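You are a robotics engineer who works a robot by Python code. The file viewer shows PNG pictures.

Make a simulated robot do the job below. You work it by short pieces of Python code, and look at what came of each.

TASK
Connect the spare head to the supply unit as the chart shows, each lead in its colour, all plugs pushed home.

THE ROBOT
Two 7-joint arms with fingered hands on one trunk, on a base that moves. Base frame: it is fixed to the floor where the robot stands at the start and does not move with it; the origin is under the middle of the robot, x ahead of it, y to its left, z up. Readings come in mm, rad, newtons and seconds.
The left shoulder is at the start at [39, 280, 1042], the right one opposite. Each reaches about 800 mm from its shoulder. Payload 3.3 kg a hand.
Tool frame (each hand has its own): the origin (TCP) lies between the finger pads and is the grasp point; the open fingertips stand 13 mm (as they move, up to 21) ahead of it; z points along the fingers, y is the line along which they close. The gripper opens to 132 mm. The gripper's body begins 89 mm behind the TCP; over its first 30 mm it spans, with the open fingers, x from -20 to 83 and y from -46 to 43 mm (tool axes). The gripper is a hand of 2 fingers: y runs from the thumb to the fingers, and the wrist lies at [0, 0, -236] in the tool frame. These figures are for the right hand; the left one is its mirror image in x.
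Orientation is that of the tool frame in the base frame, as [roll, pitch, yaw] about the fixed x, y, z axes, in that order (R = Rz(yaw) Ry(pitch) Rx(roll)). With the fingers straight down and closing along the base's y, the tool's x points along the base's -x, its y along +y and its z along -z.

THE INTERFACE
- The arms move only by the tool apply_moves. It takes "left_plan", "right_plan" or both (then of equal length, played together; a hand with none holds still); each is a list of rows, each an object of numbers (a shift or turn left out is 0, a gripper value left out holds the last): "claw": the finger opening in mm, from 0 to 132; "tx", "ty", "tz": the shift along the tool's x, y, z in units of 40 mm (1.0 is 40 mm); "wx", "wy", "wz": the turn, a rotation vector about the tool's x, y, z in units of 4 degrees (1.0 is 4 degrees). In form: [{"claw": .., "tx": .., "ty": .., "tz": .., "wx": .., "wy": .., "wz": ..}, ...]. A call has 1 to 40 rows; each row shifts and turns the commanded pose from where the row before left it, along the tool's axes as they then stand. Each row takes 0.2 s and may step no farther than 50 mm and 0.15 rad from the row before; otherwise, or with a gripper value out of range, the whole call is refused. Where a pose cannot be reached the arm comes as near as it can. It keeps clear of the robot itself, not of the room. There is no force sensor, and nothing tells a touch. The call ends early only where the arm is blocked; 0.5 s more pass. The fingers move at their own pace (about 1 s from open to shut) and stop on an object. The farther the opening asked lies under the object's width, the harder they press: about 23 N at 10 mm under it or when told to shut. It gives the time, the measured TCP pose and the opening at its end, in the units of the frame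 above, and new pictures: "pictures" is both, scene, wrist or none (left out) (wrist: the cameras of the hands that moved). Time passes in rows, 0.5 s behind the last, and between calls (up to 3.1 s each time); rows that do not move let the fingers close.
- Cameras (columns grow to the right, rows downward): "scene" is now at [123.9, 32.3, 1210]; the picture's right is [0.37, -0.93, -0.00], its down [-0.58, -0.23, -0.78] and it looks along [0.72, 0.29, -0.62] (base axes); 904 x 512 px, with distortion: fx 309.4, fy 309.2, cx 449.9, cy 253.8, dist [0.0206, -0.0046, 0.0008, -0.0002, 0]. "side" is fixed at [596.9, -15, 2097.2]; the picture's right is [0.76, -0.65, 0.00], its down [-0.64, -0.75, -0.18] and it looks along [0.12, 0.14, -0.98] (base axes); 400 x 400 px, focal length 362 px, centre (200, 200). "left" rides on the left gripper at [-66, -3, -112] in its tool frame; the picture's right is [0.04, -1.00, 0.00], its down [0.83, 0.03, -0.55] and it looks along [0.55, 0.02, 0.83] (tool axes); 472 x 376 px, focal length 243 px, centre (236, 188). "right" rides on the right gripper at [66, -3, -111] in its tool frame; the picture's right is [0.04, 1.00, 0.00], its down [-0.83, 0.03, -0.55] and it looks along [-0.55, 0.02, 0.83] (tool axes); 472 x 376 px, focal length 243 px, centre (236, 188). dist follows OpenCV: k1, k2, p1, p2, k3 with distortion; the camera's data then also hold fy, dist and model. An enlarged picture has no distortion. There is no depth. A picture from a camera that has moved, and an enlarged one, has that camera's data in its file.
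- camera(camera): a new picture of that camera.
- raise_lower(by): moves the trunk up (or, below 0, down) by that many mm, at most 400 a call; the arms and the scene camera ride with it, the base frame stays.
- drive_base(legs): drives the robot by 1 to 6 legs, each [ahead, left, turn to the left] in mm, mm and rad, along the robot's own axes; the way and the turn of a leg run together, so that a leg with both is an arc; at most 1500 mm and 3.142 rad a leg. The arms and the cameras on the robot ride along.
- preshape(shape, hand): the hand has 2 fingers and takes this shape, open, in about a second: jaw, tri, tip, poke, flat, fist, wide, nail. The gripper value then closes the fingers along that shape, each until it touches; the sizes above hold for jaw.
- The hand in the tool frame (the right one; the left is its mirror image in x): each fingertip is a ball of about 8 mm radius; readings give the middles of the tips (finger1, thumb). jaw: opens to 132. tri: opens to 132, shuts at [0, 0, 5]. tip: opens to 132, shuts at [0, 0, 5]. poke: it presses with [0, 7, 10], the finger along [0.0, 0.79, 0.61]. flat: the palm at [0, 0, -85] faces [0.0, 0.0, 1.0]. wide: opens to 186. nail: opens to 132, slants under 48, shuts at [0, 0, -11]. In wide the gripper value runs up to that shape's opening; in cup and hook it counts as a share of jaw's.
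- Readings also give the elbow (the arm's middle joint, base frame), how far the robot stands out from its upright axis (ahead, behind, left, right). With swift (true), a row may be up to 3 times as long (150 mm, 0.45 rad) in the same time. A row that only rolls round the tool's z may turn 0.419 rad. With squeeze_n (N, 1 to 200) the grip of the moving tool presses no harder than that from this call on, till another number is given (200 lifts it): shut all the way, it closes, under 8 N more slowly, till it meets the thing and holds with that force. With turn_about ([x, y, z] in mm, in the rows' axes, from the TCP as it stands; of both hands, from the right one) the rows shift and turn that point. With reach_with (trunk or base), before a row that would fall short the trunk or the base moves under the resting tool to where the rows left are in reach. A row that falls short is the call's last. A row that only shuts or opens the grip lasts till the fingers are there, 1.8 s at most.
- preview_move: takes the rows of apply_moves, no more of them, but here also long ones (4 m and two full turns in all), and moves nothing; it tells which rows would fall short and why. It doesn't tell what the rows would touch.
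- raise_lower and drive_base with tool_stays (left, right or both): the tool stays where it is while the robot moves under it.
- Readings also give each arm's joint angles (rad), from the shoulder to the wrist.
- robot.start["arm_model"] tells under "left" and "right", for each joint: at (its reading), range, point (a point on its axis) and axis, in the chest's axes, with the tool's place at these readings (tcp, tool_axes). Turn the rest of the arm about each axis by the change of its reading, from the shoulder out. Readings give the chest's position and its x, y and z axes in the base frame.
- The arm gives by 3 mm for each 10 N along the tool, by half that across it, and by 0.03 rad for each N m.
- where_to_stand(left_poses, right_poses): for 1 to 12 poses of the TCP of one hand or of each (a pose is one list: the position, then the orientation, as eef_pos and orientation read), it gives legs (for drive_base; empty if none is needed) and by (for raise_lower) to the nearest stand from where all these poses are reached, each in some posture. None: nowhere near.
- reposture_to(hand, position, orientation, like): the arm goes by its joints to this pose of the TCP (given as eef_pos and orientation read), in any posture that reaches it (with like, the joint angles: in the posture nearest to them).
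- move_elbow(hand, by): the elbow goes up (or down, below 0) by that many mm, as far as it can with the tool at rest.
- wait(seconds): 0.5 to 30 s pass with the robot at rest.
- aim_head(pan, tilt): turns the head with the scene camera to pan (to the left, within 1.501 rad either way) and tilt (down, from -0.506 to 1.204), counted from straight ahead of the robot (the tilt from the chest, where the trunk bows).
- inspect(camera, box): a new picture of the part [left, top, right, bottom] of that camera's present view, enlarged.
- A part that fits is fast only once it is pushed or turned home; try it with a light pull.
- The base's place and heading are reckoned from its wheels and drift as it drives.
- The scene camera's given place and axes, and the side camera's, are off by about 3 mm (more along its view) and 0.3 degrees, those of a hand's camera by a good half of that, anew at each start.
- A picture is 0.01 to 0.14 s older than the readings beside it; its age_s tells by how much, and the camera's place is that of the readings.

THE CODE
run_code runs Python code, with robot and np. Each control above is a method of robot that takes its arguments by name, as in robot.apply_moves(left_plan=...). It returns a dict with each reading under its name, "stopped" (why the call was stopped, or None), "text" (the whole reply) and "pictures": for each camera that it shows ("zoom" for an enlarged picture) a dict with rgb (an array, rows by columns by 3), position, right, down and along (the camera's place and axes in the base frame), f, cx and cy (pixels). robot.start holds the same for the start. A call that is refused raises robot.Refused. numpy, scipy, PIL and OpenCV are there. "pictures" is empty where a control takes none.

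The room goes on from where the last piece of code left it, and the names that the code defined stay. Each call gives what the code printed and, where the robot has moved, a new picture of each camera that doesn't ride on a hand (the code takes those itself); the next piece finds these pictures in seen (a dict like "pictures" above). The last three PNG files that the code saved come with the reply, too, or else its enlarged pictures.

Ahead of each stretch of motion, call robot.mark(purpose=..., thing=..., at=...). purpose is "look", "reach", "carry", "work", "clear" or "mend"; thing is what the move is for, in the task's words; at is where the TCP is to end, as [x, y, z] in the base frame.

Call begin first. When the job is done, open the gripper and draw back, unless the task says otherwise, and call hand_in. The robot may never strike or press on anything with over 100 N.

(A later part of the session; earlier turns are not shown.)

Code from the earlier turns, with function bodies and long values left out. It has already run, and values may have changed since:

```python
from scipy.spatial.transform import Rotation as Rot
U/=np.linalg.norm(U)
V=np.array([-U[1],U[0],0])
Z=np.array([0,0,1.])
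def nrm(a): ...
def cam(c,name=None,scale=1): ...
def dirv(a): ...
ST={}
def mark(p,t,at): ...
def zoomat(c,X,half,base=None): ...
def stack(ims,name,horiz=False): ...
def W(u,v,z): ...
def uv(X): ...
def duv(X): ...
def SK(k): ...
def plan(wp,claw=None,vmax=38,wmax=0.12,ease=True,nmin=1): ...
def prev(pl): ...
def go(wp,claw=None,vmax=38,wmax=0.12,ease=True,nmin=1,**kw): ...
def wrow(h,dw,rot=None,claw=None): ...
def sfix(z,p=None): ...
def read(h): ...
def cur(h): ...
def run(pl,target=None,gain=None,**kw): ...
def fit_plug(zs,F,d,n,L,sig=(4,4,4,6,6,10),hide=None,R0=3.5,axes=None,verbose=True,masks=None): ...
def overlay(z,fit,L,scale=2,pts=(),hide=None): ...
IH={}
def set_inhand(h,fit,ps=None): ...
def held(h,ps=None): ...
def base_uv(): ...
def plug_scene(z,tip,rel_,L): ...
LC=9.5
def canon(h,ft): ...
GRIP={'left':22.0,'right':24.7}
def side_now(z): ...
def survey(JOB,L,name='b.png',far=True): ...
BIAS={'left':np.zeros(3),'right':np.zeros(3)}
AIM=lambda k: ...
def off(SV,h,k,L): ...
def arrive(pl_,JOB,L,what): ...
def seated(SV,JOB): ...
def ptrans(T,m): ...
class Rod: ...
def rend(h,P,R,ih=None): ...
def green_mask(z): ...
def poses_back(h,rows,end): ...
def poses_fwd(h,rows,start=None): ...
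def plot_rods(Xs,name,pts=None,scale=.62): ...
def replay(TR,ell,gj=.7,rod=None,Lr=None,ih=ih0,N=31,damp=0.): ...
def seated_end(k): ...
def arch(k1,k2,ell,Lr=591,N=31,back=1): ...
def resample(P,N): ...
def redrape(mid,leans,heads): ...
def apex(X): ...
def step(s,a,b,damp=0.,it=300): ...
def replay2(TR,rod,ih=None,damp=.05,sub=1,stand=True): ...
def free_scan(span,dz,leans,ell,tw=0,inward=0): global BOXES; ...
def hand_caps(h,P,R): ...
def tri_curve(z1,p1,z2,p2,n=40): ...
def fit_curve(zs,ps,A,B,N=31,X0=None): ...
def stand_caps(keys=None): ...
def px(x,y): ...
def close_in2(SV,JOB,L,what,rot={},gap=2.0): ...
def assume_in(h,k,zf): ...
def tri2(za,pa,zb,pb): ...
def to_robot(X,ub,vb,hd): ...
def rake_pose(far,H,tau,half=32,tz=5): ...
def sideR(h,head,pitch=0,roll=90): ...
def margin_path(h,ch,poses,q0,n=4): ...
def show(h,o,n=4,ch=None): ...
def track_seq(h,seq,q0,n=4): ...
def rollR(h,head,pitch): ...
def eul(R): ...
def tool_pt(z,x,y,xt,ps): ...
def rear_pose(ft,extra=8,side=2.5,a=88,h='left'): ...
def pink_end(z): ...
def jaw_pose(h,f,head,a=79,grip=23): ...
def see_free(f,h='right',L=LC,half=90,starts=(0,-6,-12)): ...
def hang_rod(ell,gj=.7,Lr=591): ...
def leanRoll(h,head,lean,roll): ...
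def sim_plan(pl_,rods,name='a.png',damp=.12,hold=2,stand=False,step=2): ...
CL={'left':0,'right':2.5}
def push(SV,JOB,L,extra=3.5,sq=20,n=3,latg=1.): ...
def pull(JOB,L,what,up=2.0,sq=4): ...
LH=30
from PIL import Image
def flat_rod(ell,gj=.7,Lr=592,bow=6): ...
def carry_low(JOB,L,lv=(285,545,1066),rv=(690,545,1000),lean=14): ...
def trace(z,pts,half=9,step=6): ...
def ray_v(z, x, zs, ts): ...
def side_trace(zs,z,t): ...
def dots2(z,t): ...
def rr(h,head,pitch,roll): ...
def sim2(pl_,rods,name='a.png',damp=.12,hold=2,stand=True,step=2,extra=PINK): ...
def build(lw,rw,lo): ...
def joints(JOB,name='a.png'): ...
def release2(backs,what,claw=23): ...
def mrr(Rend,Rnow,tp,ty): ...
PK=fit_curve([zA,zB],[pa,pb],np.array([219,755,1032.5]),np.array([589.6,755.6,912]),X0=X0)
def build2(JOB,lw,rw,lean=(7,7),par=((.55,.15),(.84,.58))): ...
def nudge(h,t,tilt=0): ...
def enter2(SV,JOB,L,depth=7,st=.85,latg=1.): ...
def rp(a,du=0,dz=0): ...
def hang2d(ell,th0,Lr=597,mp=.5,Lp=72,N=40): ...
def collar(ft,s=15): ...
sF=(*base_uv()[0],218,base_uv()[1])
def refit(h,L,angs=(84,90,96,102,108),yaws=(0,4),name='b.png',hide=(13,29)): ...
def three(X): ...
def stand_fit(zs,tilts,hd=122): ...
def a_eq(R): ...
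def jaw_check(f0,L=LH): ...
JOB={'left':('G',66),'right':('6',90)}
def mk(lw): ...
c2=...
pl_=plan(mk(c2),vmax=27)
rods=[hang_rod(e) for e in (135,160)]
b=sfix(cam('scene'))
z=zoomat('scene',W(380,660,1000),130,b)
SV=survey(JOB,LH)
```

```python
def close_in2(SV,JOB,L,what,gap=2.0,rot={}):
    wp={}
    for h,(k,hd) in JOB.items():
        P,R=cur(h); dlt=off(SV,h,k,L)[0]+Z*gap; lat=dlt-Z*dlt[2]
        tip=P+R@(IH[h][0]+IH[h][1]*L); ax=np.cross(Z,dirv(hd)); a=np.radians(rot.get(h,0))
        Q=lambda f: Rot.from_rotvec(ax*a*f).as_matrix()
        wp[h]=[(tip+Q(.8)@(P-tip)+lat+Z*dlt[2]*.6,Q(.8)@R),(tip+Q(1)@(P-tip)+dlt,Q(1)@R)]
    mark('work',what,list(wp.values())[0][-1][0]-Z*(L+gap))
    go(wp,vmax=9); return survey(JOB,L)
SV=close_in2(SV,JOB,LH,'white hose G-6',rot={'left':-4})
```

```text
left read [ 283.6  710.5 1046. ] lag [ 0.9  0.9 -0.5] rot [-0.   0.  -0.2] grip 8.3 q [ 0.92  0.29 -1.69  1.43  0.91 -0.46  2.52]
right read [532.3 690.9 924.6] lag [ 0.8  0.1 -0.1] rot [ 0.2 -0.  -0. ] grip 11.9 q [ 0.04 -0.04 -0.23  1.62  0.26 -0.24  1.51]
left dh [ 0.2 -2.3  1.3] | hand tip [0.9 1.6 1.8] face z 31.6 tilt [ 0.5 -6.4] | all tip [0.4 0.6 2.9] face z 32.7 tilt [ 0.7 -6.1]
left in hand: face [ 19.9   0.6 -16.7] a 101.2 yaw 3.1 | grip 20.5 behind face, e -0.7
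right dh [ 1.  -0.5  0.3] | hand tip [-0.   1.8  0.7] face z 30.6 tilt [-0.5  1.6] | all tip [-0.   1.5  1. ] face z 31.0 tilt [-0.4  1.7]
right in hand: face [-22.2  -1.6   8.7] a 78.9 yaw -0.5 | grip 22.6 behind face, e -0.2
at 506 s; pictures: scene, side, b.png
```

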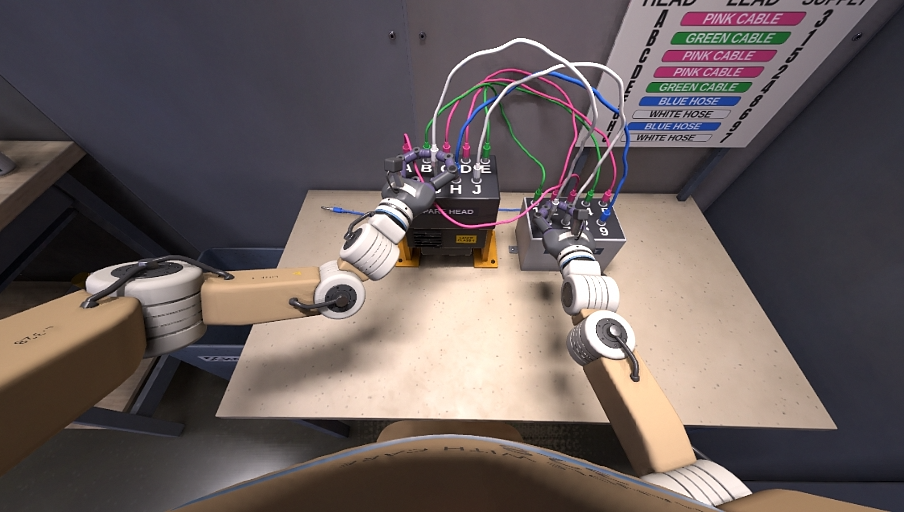

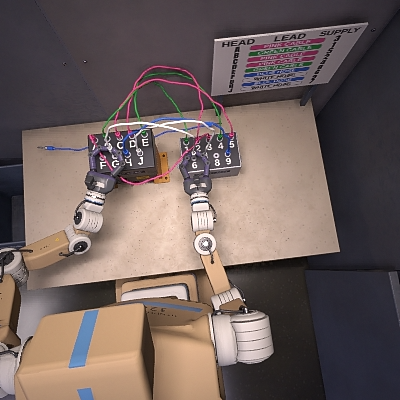

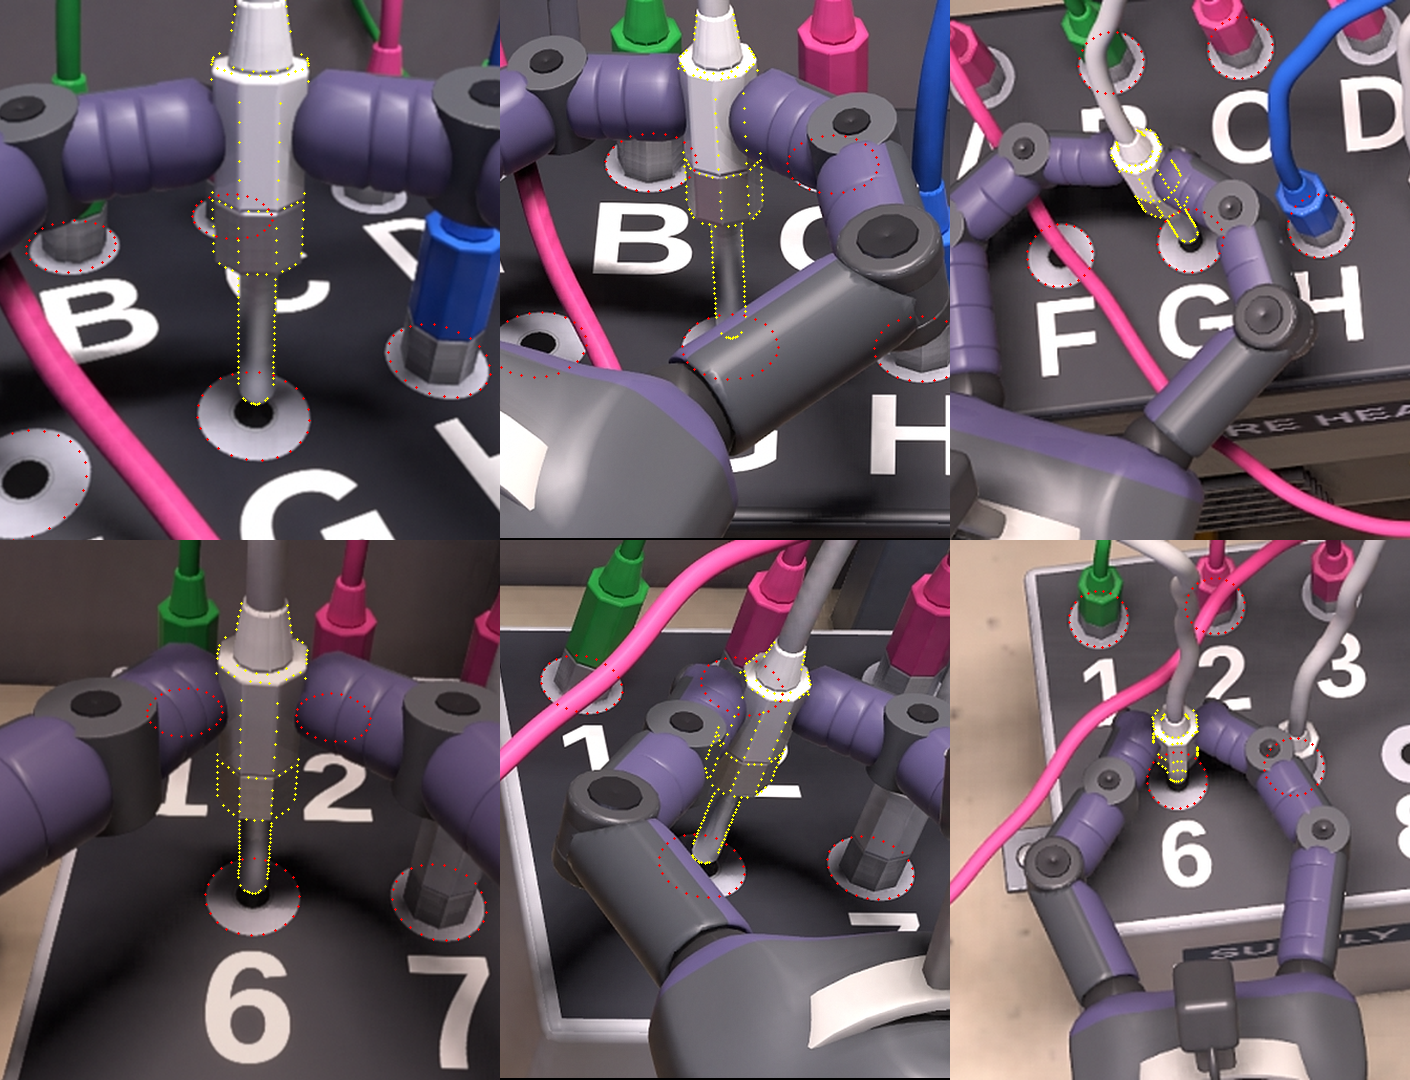

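```python
vs=SV['right']['views']
def tri_n(obs):
    A=np.zeros((3,3)); b_=np.zeros(3)
    for z,x,y in obs:
        d=nrm(np.array(z['along'])+np.array(z['right'])*(x-z['cx'])/z['f']+np.array(z['down'])*(y-z['cy'])/z['f']); M=np.eye(3)-np.outer(d,d); A+=M; b_+=M@np.array(z['position'])
    return np.linalg.solve(A,b_)
def pt(p0,p1,p2):
    return tri_n([(vs[0],(p0[0]+90)/1.45,(p0[1]-540)/1.45),(vs[1],(p1[0]-500+250)/1.05,(p1[1]-540)/1.05),(vs[2],(p2[0]-950+40)/1.35,(p2[1]-540)/1.35)])
JR=pt((462,705),(911,712),(1268,748)); JL=pt((96,705),(686,720),(1107,779))
print(duv(JR-SK('6')),duv(JL-SK('6')))
P,R=read('right'); print(R.T@(JR-P),R.T@(JL-P))
z=vs[0]; d=np.linalg.norm(JR-z['position']); print('cap radius',(145-43)/2/1.45/z['f']*((JL-z['position'])@z['along']))
```

```text
[ 28.95 -11.82  63.51] [-22.93 -16.86  65.43]
[ 7.57 26.25 -8.45] [  8.74 -25.62 -13.78]
cap radius 7.102567442193356
at 506 s; pictures: none, as the robot has not moved
```

```python
def spinrow(h,dw,rotv,claw=None):
    """shift dw plus a turn (deg, world) about the plug's grip point"""
    P,R=cur(h); g=P+R@(IH[h][0]-IH[h][1]*GRIP[h]); Q=Rot.from_rotvec(np.radians(rotv)).as_matrix()
    return wrow(h,dw+(g+Q@(P-g)-P),rot=rotv,claw=claw)
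def enter3(SV,JOB,L,depth=7,st=.85,latg=1.,spin={}):
    pl_={}
    for h,(k,hd) in JOB.items():
        dlt,d=off(SV,h,k,L); lat=(dlt-Z*dlt[2])*latg; gap=-dlt[2]; straight=(d-Z*d[2])*(L+GRIP[h]); g1=max(0,gap-2)*.7; s=Z*spin.get(h,0)
        pl_[h+'_plan']=[wrow(h,lat-Z*g1),wrow(h,-Z*(gap-g1-.5)),wrow(h,-Z*2.5),spinrow(h,-Z*2+straight*st*.3,s*.4),spinrow(h,-Z*(depth-4)+straight*st*.7,s*.6)]
    run(pl_)
    for h,(k,hd) in JOB.items():
        F,d,n=held(h,read(h)); g=F-d*GRIP[h]; d2=nrm(d*.25-Z*.75); set_inhand(h,canon(h,(g+d2*GRIP[h],d2,n)),read(h))
    return survey(JOB,L-depth-8)
SV=enter3(SV,JOB,LH,latg=.85,spin={'right':-6})
```

```text
left read [ 282.3  705.3 1037.8] lag [-0.7  0.7  1.2] rot [-0.   0.1 -0.1] grip 8.2 q [ 0.89  0.28 -1.69  1.42  0.93 -0.44  2.51]
right read [530.5 690.5 917.3] lag [-0.2 -0.6  0.6] rot [-0.1 -0.1  0.1] grip 11.9 q [ 0.06 -0.14 -0.24  1.55  0.38 -0.17  1.43]
left in hand: face [ 20.1   1.6 -15. ] a 97.3 yaw 5.4 | grip 20.4 behind face, e 1.0
right in hand: face [-22.3  -1.5   8.3] a 80.0 yaw -0.3 | grip 22.6 behind face, e -0.6
left dh [-0.  -2.6  1.3] | hand tip [0.2 1.4 8.8] face z 23.8 tilt [ 2.  -0.2] | all tip [0.1 1.2 8.8] face z 23.8 tilt [ 1.5 -1.1]
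left in hand: face [ 20.9   1.2 -14.1] a 96.4 yaw 4.4 | grip 21.1 behind face, e 0.2
right dh [ 0.6 -0.9  0.2] | hand tip [-0.1  0.5  8.6] face z 23.6 tilt [0.4 0.2] | all tip [-0.   0.4  8.8] face z 23.8 tilt [0.5 0.3]
right in hand: face [-22.3  -1.1   8.3] a 80.0 yaw 0.3 | grip 22.6 behind face, e -0.2
at 508 s; pictures: scene, side, b.png
```

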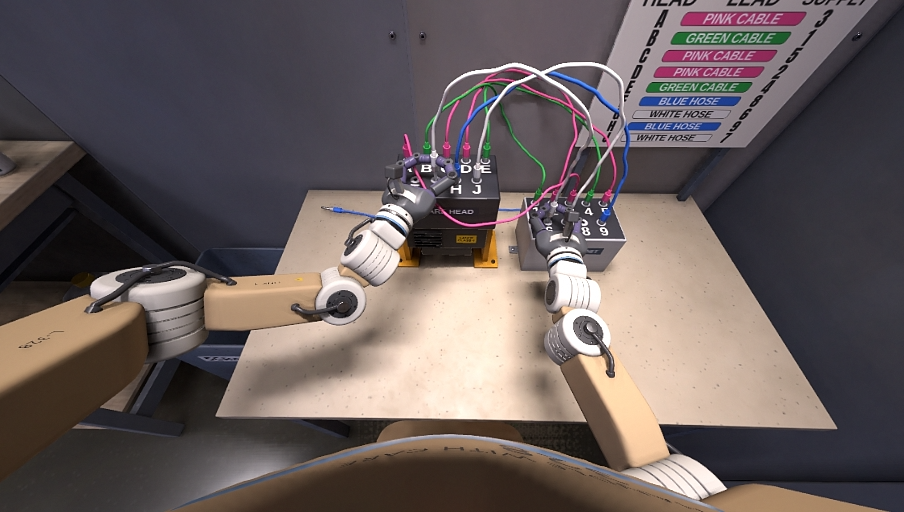

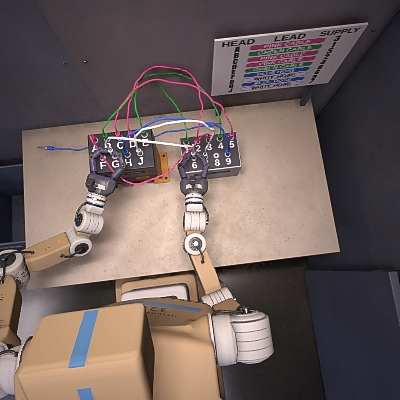

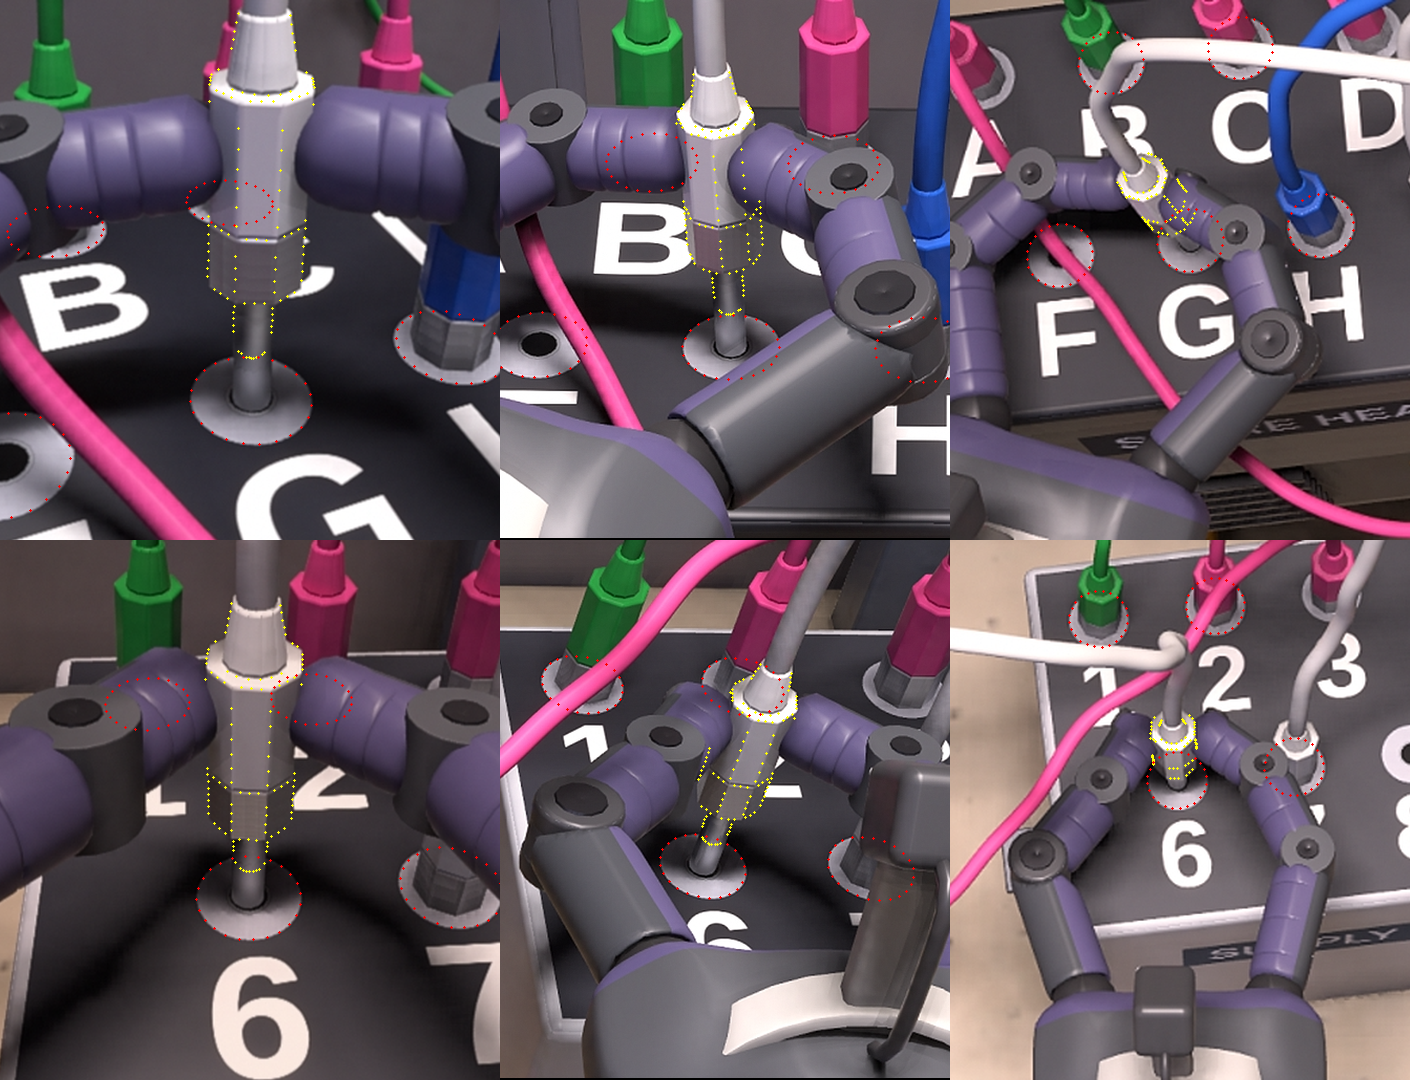

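```python
def push2(SV,JOB,L,extra=8,sq=20,n=7,latg=.8,pitch={}):
    pl_={}
    for h,(k,hd) in JOB.items():
        F,d,n_=SV[h]['f3']; g=F-d*GRIP[h]-AIM(k); lat=-(g-Z*g[2])*latg; dz=F[2]-SK(k)[2]+extra; rv=np.cross(Z,dirv(hd))*pitch.get(h,0)
        rows=[]; P0,R0=cur(h); P,R=P0,R0; gp=R0.T@(R0@(IH[h][0]-IH[h][1]*GRIP[h]))
        for i in range(n):
            Q=Rot.from_rotvec(np.radians(rv)/3 if 1<=i<=3 else np.zeros(3)).as_matrix(); R2=Q@R
            dw=-Z*dz/n+(lat if i==0 else 0)+R@gp-R2@gp; t=R.T@dw/40; w=np.degrees(Rot.from_matrix(R.T@R2).as_rotvec())/4
            rows.append(dict(tx=float(t[0]),ty=float(t[1]),tz=float(t[2]),wx=float(w[0]),wy=float(w[1]),wz=float(w[2]),claw=float(CL[h]))); R=R2
        pl_[h+'_plan']=rows
    run(pl_,squeeze_n=sq)
    for h,(k,hd) in JOB.items():
        if pitch.get(h,0):
            F,d,n_=held(h,read(h)); g=F-d*GRIP[h]; set_inhand(h,canon(h,(g-Z*GRIP[h],-Z,nrm(n_-Z*n_[2]))),read(h))
    return survey(JOB,L)
SV=push2(SV,JOB,LC,extra=8,pitch={'left':5}); print(seated(SV,JOB)); joints(JOB)
```

```text
left read [ 283.9  703.9 1011.5] lag [0.3 0.6 7.7] rot [ 0.4 -0.1 -0.2] grip 8.1 q [ 0.89  0.28 -1.7   1.4   0.86 -0.47  2.55]
right read [530.9 692.6 893.1] lag [-0.2  1.2  8.1] rot [ 0.7  0.  -0. ] grip 12.2 q [ 0.08 -0.14 -0.23  1.42  0.36 -0.06  1.48]
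left in hand: face [ 21.   2. -12.] a 91.4 yaw 6.1 | grip 21.1 behind face, e 0.6
left dh [ 1.2 -1.4  0.8] | hand tip [ 0.2  0.8 -9.3] face z 0.2 tilt [1.5 2.7] | all tip [ 0.4  1.3 -9.8] face z -0.3 tilt [1.  1.9]
left in hand: face [ 20.2   1.8 -10.4] a 89.2 yaw 6.0 | grip 20.3 behind face, e 1.3
right dh [ 1.1 -3.7  1.6] | hand tip [ -0.9   5.1 -11.3] face z -1.8 tilt [-0.3 -1.2] | all tip [-1.1  4.2 -9.4] face z 0.1 tilt [-0.3  1.2]
right in hand: face [-20.7  -1.5   6.4] a 80.0 yaw -0.4 | grip 20.7 behind face, e -1.8
{'left': 0.28, 'right': 3.71}
at 510 s; pictures: scene, side, b.png, a.png
```

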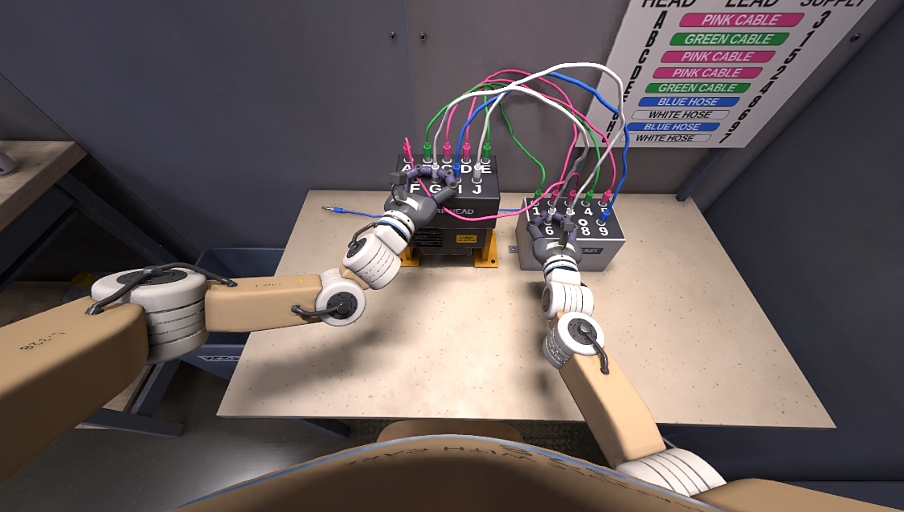

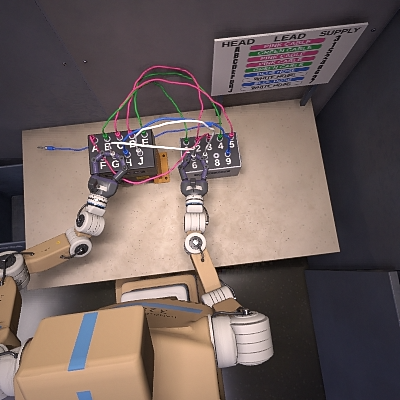

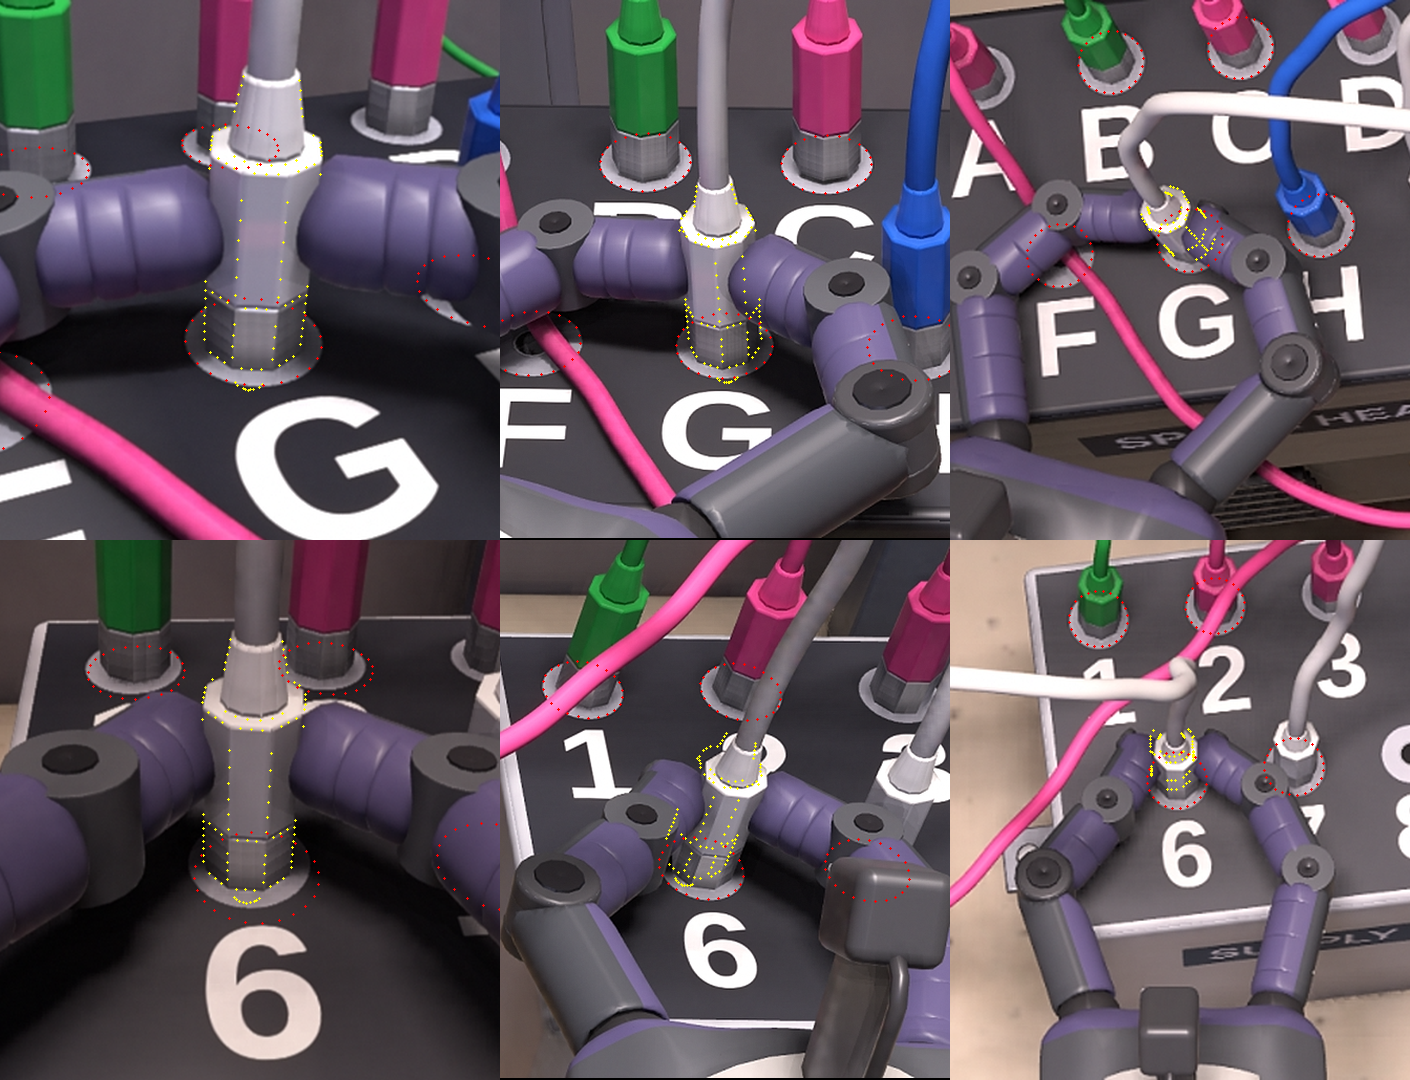

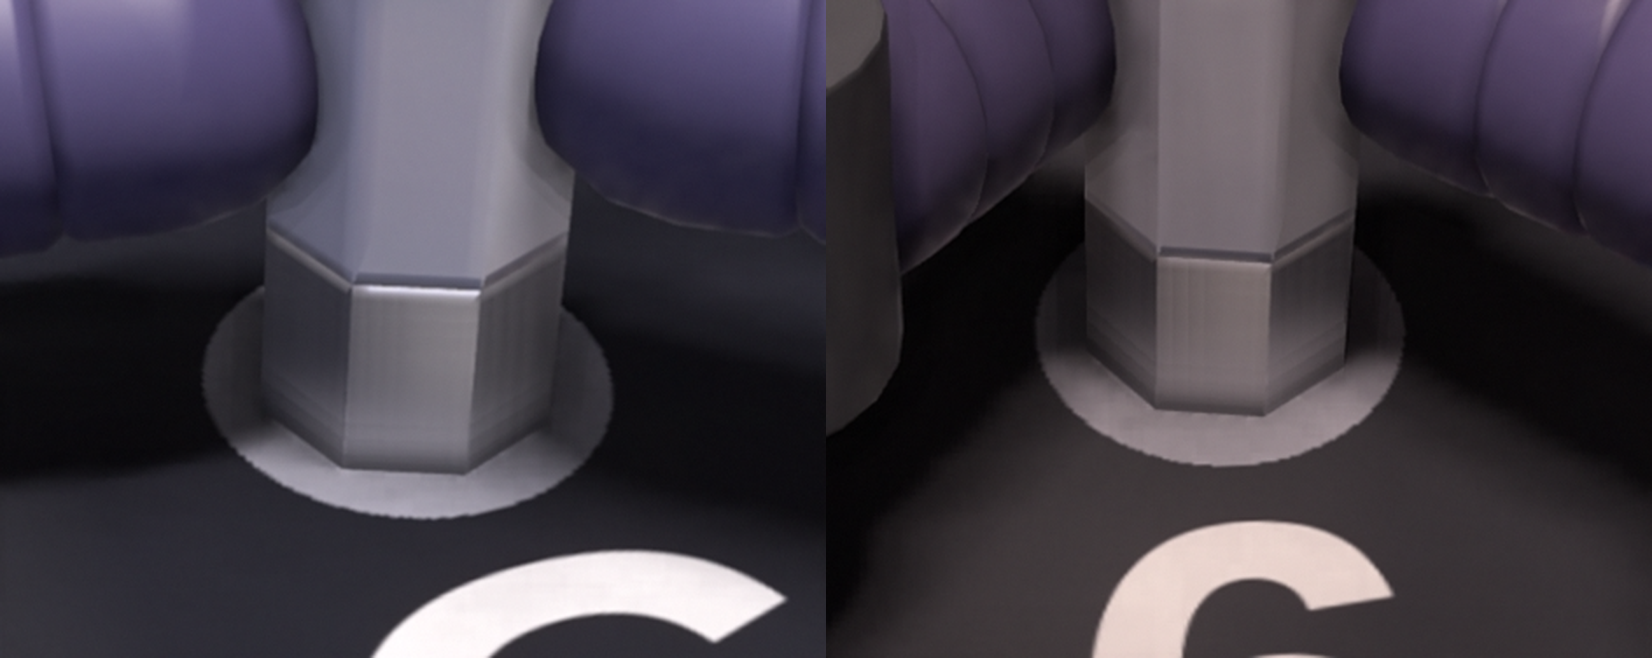

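```python
BIAS['right']=U*.3-V*.4
SV=pull(JOB,LC,'white hose G-6',up=2.5); print(seated(SV,JOB)); joints(JOB)
```

```text
left read [ 285.   703.3 1012.4] lag [ 1.4  0.1 -1.6] rot [ 0.   0.2 -0. ] grip 8.3 q [ 0.89  0.29 -1.69  1.44  0.86 -0.5   2.52]
right read [530.5 691.9 893.4] lag [-0.5  0.5 -2.2] rot [-0.5 -0.  -0.1] grip 11.9 q [ 0.07 -0.14 -0.23  1.46  0.37 -0.1   1.46]
left dh [ 1.4 -1.8  0.5] | hand tip [ 0.4  1.  -9.5] face z 0.0 tilt [0.8 2.5] | all tip [ 0.4  1.2 -9.9] face z -0.4 tilt [0.1 1.5]
left in hand: face [ 21.4   2.5 -10.3] a 89.5 yaw 6.5 | grip 21.6 behind face, e 1.5
right dh [-0.2  1.  -1.6] | hand tip [-0.2 -0.5 -8. ] face z 1.5 tilt [-0.1  0.5] | all tip [-0.1  0.1 -9.2] face z 0.3 tilt [-0.1 -0.6]
right in hand: face [-23.4  -1.8   9. ] a 80.6 yaw -0.3 | grip 23.8 behind face, e 0.5
{'left': 0.31, 'right': 0.22}
at 511 s; pictures: scene, side, b.png, a.png
```

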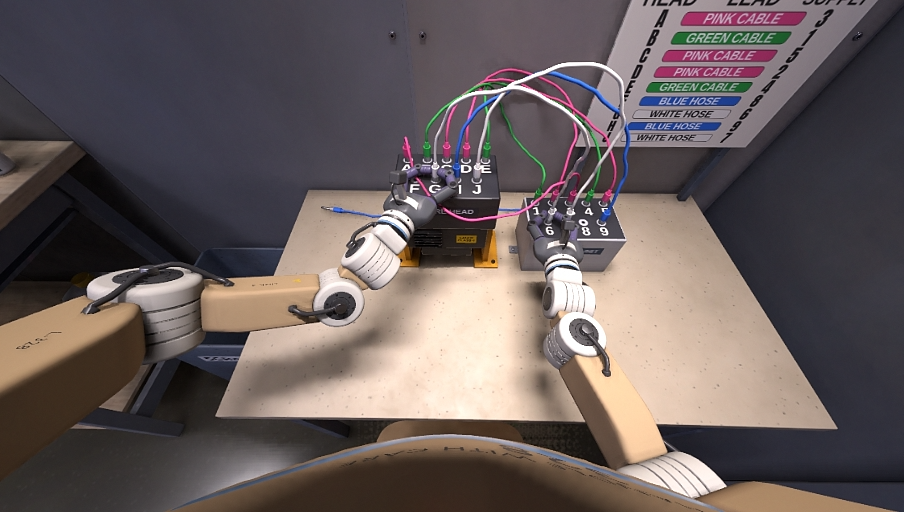

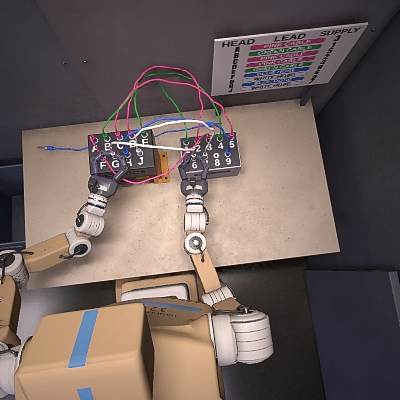

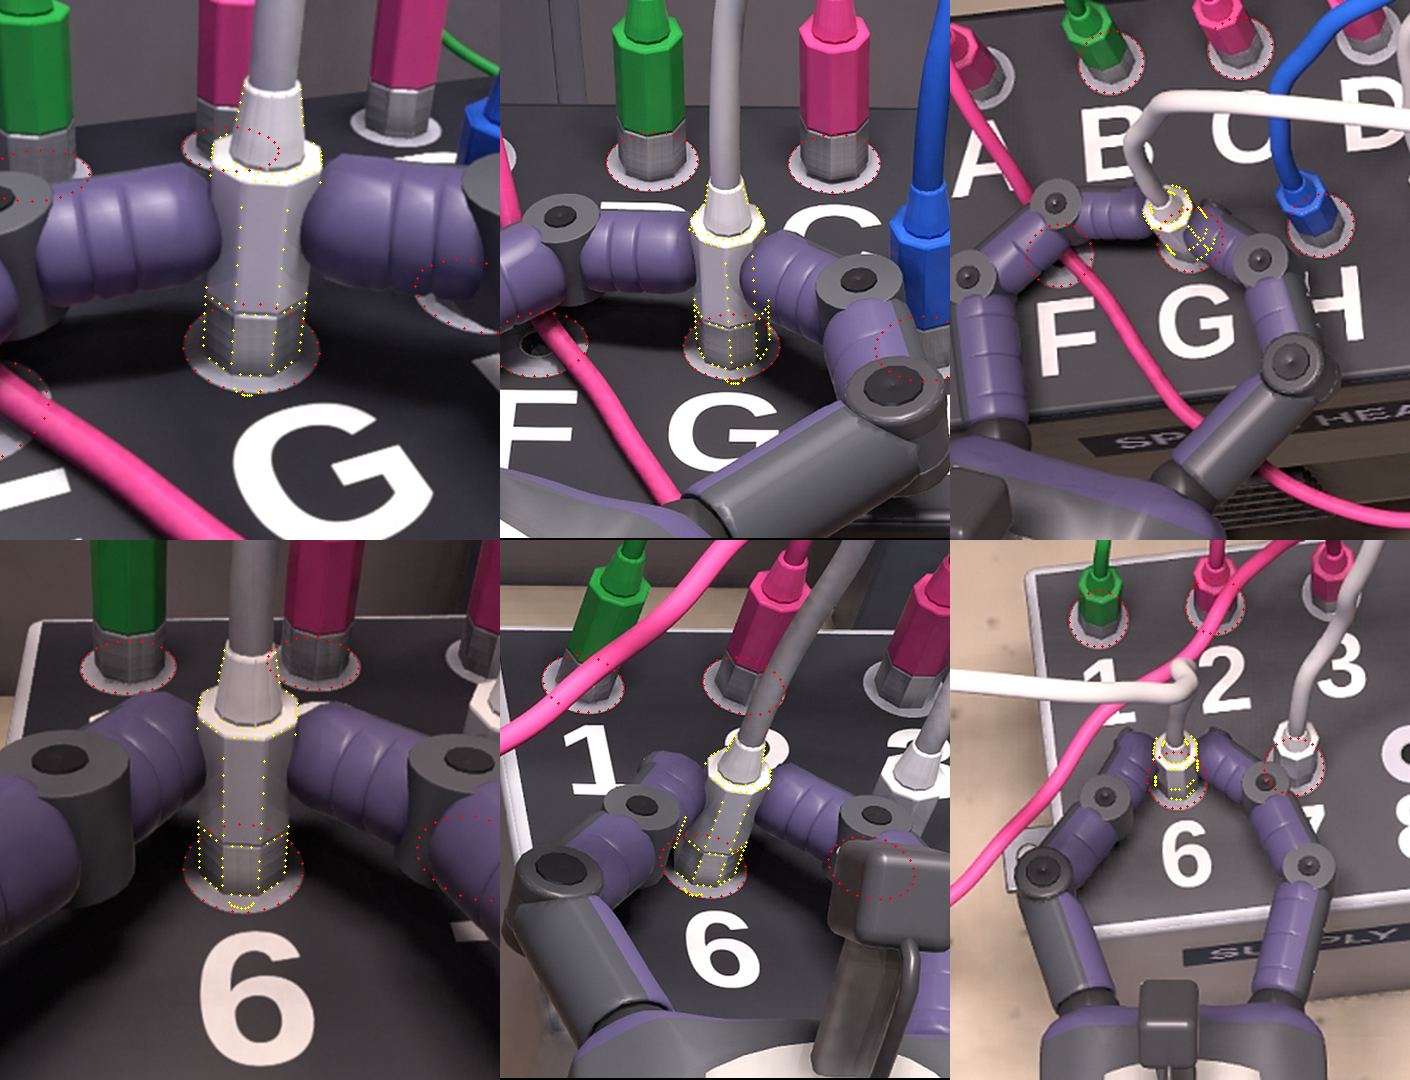

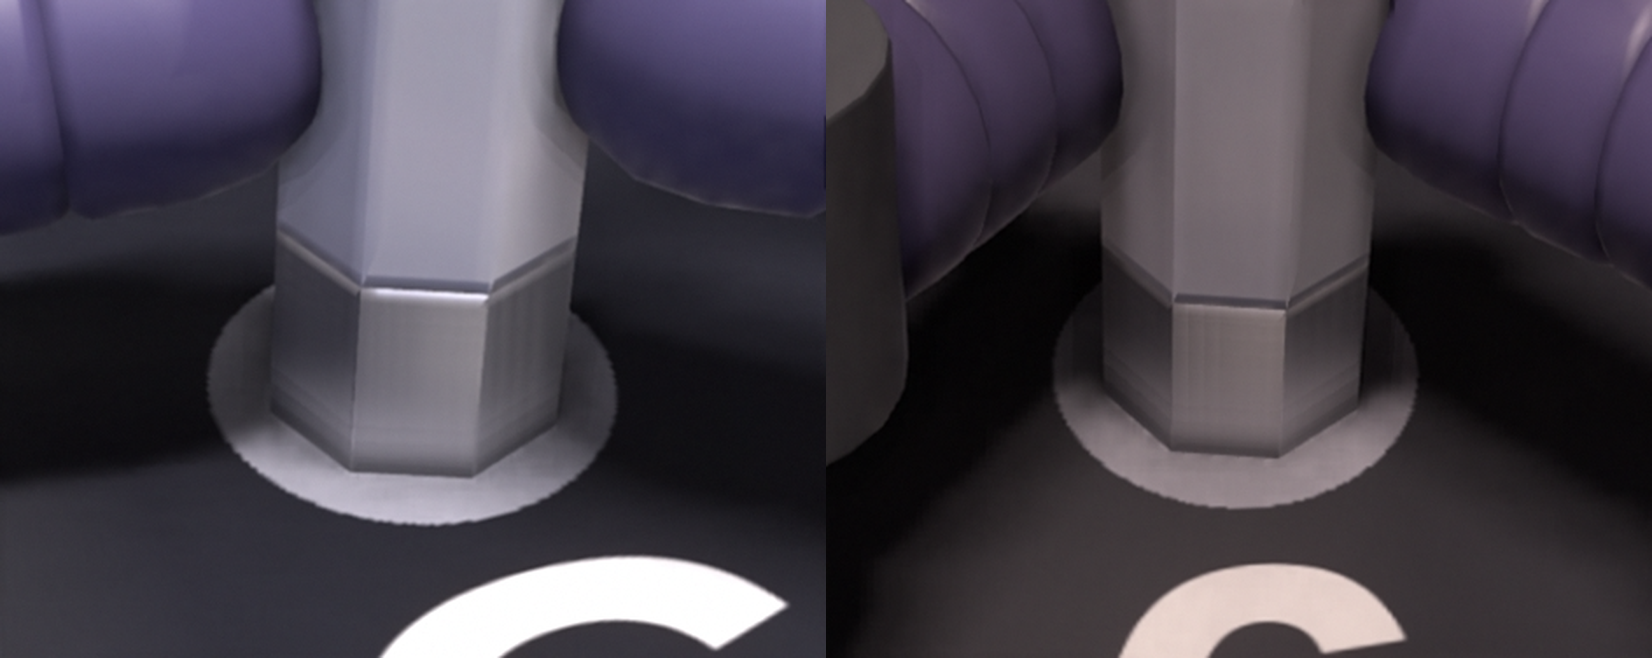

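```python
b_sc=cam('scene'); b_sd=cam('side')
X=W(-10,852,746)
z1=sfix(zoomat('scene',X,35,b_sc)); z2=side_now(zoomat('side',X,25,b_sd))
stack([Image.fromarray(np.array(z['rgb']).astype(np.uint8)) for z in (z1,z2)],'a.png',True)
```

```text
at 511 s; pictures: a.png
```

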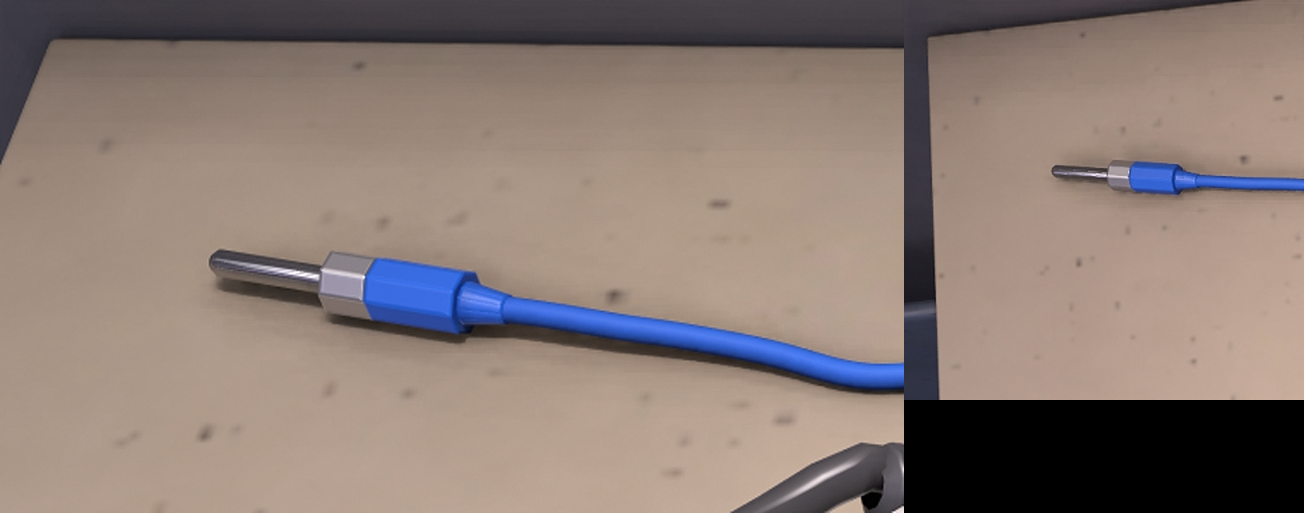

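```python
fb=plug_scene(z1,(210,263),(508,309),LH)
fb2=fit_plug([z1,z2],*fb,LH,sig=(3,3,.3,.3,4,3),R0=2.5); print(uv(fb2[0]),np.degrees(np.arctan2(fb2[1]@V,fb2[1]@U)))
stack([overlay(z1,fb,LH,scale=1),overlay(z2,fb,LH,scale=1.28)],'a.png',True)
for extra in (0,4,8,12):
    P,R=rear_pose(fb,extra,2.5,a=86)
    pts={'palm+':[0,46,-100],'palm-':[0,-46,-100],'cam':[-83,46,-110],'cam-':[-83,-46,-110],'wrist':[0,0,-236]}
    print(extra,uv(P).round(1),{k:uv(P+R@np.array(p)).round(0).tolist() for k,p in pts.items()})
print(base_uv(),sF)
```

```text
len 72.1 ang 169.6 tip [-69.97 850.91 745.3 ]
fit dp [-0.2  0.   0.  -0.1 -0.4  3.9] n [161] rms 0.34
  face [-40.21 845.59 745.33] ang 169.1
fit dp [-1.3  1.7  1.6 -0.1 -0.1  0.1] n [161, 175] rms 0.71
[-39.18 843.84 747.03] 169.0171052738754
0 [-18.8 839.4 734.1] {'palm+': [-3.0, 883.0, 834.0], 'palm-': [-21.0, 793.0, 834.0], 'cam': [79.0, 868.0, 838.0], 'cam-': [61.0, 777.0, 838.0], 'wrist': [-3.0, 836.0, 970.0]}
4 [-18.7 839.4 734.1] {'palm+': [-6.0, 884.0, 834.0], 'palm-': [-17.0, 793.0, 834.0], 'cam': [77.0, 874.0, 838.0], 'cam-': [66.0, 783.0, 838.0], 'wrist': [-2.0, 837.0, 970.0]}
8 [-18.6 839.3 734.1] {'palm+': [-9.0, 885.0, 834.0], 'palm-': [-14.0, 793.0, 834.0], 'cam': [74.0, 881.0, 838.0], 'cam-': [69.0, 789.0, 838.0], 'wrist': [-2.0, 838.0, 970.0]}
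12 [-18.4 839.2 734.1] {'palm+': [-12.0, 885.0, 834.0], 'palm-': [-11.0, 793.0, 834.0], 'cam': [71.0, 887.0, 838.0], 'cam-': [73.0, 795.0, 838.0], 'wrist': [-2.0, 840.0, 970.0]}
(array([319.88, 128.17]), np.float64(90.39937438907286)) (np.float64(319.8248054078513), np.float64(128.25434710729894), 218, np.float64(90.39937438907286))
at 511 s; pictures: a.png
```

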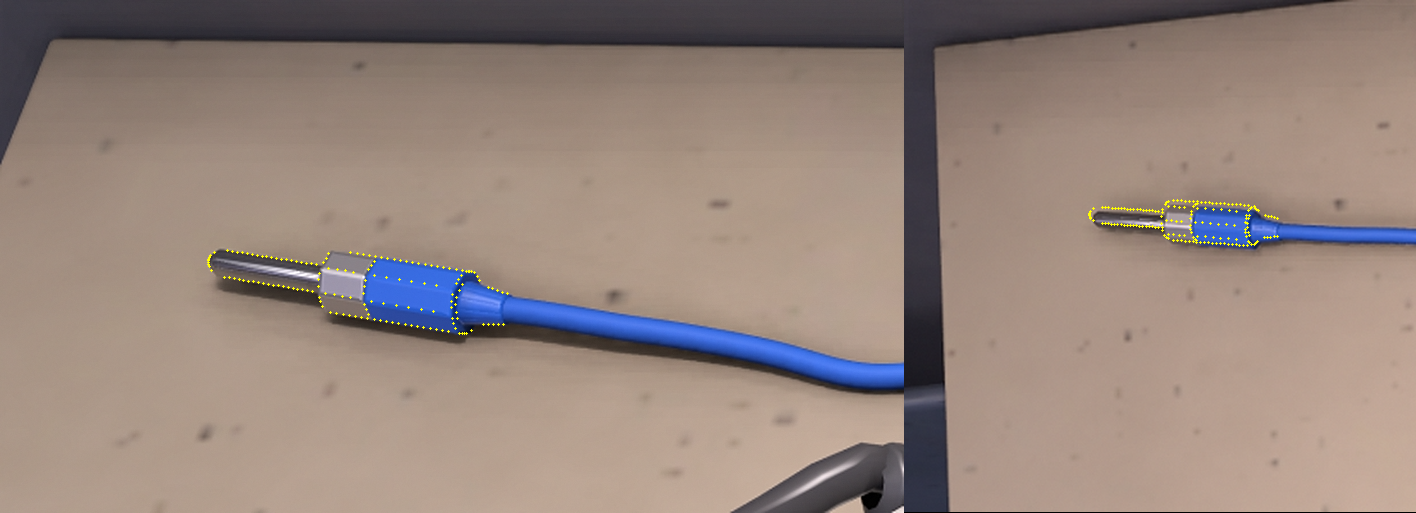

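```python
gpB=rear_pose(fb,0,0,a=86); hovB=(gpB[0]+Z*42,gpB[1])
Pl,Rl=cur('left'); hd=nrm(Rl[:,2]-Z*Rl[2,2])
print(uv(Pl),ST['left_joint angles'])
for st in [(245,121,46),(232,121,42),(220,121,38)]:
    print(st); s1=(st[0],st[1],218,st[2]); s2=(st[0],st[1],130,st[2])
    seq=[(sF,(Pl,Rl)),(sF,(Pl-hd*100+Z*35,Rl)),(sF,(W(190,565,1040),rr('left',70,6,65))),(sF,(W(75,625,980),rr('left',84,24,22))),(sF,(W(40,745,905),rollR('left',95,45))),
     (s1,(W(40,745,905),rollR('left',95,45))),(s2,(W(40,745,817),rollR('left',95,45))),(s2,hovB),(s2,gpB),(s2,(W(-10,805,825),rollR('left',92,60))),(s2,(W(-45,800,945),rollR('left',95,26)))]
    track_seq('left',seq,ST['left_joint angles'])
```

```text
[ 283.6   703.23 1014.  ] [0.888, 0.295, -1.693, 1.44, 0.862, -0.496, 2.525]
(245, 121, 46)
   0 [ 284.  703. 1014.] [ 0.86  0.3  -1.63  1.43  0.82 -0.46  2.51] m 0.46 e 0.0 elbow [ -20.  361. 1070.]
   1 [ 245.  611. 1049.] [ 0.73  0.5  -1.64  1.97  1.07 -0.55  2.1 ] m 0.40 e 0.0 elbow [ -78.  320. 1056.]
   2 [ 190.  565. 1040.] [ 0.54  0.66 -1.53  2.26  1.12 -0.62  1.33] m 0.26 e 0.1 elbow [-117.  271. 1047.]
   3 [ 75. 625. 980.] [ 0.79  0.91 -1.5   2.12  0.61 -1.    1.3 ] m 0.26 e 0.0 elbow [-174.  288. 1119.]
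   4 [ 40. 745. 905.] [ 1.02  0.56 -1.15  1.31 -0.62 -0.83  1.7 ] m 0.53 e 0.0 elbow [ -94.  373. 1131.]
   5 [ 40. 745. 905.] [ 0.51  1.58 -1.16  2.16 -0.62 -1.09  2.65] m 0.35 e 0.0 elbow [-137.  549. 1247.]
   6 [ 40. 745. 817.] [ 0.51  1.6  -1.16  2.18 -0.57 -1.09  2.63] m 0.33 e 0.0 elbow [-135.  551. 1163.]
   7 [-18. 842. 776.] [ 1.45  0.91 -2.32  0.38 -1.05  0.67  1.87] m 0.24 e 1.0 elbow [  39.  623. 1121.]
   8 [-18. 842. 734.] [ 1.29  0.84 -2.45  0.3  -0.78  0.83  2.1 ] m 0.12 e 0.8 elbow [  46.  614. 1085.]
   9 [-10. 805. 825.] [ 1.73  1.7  -2.01  1.78 -0.89 -0.47  2.35] m 0.34 e 0.0 elbow [-154.  532. 1160.]
   10 [-45. 800. 945.] [ 1.73  2.14 -2.14  2.24  0.03 -0.96  1.62] m 0.27 e 0.1 elbow [-216.  420. 1143.]
(232, 121, 42)
   0 [ 284.  703. 1014.] [ 0.86  0.3  -1.63  1.43  0.82 -0.46  2.51] m 0.46 e 0.0 elbow [ -20.  361. 1070.]
   1 [ 245.  611. 1049.] [ 0.73  0.5  -1.64  1.97  1.07 -0.55  2.1 ] m 0.40 e 0.0 elbow [ -78.  320. 1056.]
   2 [ 190.  565. 1040.] [ 0.54  0.66 -1.53  2.26  1.12 -0.62  1.33] m 0.26 e 0.1 elbow [-117.  271. 1047.]
   3 [ 75. 625. 980.] [ 0.79  0.91 -1.5   2.12  0.61 -1.    1.3 ] m 0.26 e 0.0 elbow [-174.  288. 1119.]
   4 [ 40. 745. 905.] [ 1.02  0.56 -1.15  1.31 -0.62 -0.83  1.7 ] m 0.53 e 0.0 elbow [ -94.  373. 1131.]
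   5 [ 40. 745. 905.] [ 0.48  1.64 -1.22  2.21 -0.57 -1.12  2.71] m 0.29 e 0.1 elbow [-127.  568. 1261.]
   6 [ 40. 745. 817.] [ 0.51  1.66 -1.25  2.22 -0.5  -1.12  2.67] m 0.29 e 0.1 elbow [-125.  570. 1178.]
   7 [-18. 842. 776.] [ 1.38  1.05 -1.89  0.39 -1.23  0.36  1.66] m 0.23 e 1.0 elbow [  26.  634. 1124.]
   8 [-18. 842. 734.] [ 1.29  0.98 -2.22  0.4  -0.93  0.64  1.95] m 0.33 e 0.2 elbow [  37.  629. 1099.]
   9 [-10. 805. 825.] [ 1.62  1.79 -1.92  1.84 -0.88 -0.49  2.37] m 0.50 e 0.0 elbow [-157.  538. 1163.]
   10 [-45. 800. 945.] [ 1.69  2.23 -2.15  2.28  0.11 -0.96  1.58] m 0.23 e 0.1 elbow [-216.  423. 1146.]
(220, 121, 38)
   0 [ 284.  703. 1014.] [ 0.86  0.3  -1.63  1.43  0.82 -0.46  2.51] m 0.46 e 0.0 elbow [ -20.  361. 1070.]
   1 [ 245.  611. 1049.] [ 0.73  0.5  -1.64  1.97  1.07 -0.55  2.1 ] m 0.40 e 0.0 elbow [ -78.  320. 1056.]
   2 [ 190.  565. 1040.] [ 0.54  0.66 -1.53  2.26  1.12 -0.62  1.33] m 0.26 e 0.1 elbow [-117.  271. 1047.]
   3 [ 75. 625. 980.] [ 0.79  0.91 -1.5   2.12  0.61 -1.    1.3 ] m 0.26 e 0.0 elbow [-174.  288. 1119.]
   4 [ 40. 745. 905.] [ 1.02  0.56 -1.15  1.31 -0.62 -0.83  1.7 ] m 0.53 e 0.0 elbow [ -94.  373. 1131.]
   5 [ 40. 745. 905.] [ 0.45  1.71 -1.29  2.25 -0.48 -1.14  2.74] m 0.26 e 0.1 elbow [-114.  587. 1276.]
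   6 [ 40. 745. 817.] [ 0.5   1.73 -1.36  2.26 -0.38 -1.15  2.68] m 0.25 e 0.1 elbow [-112.  588. 1192.]
   7 [-18. 842. 776.] [ 1.25  1.21 -1.53  0.53 -1.3   0.13  1.63] m 0.17 e 0.3 elbow [   2.  640. 1128.]
   8 [-18. 842. 734.] [ 1.21  1.11 -1.87  0.46 -1.08  0.42  1.79] m 0.22 e 0.1 elbow [  24.  640. 1104.]
   9 [-10. 805. 825.] [ 1.34  1.87 -1.75  1.9  -0.78 -0.47  2.42] m 0.48 e 0.0 elbow [-153.  548. 1185.]
   10 [-45. 800. 945.] [ 1.51  2.27 -2.15  2.31  0.3  -0.96  1.56] m 0.20 e 0.1 elbow [-211.  442. 1176.]
at 511 s; pictures: none, as the robot has not moved
```

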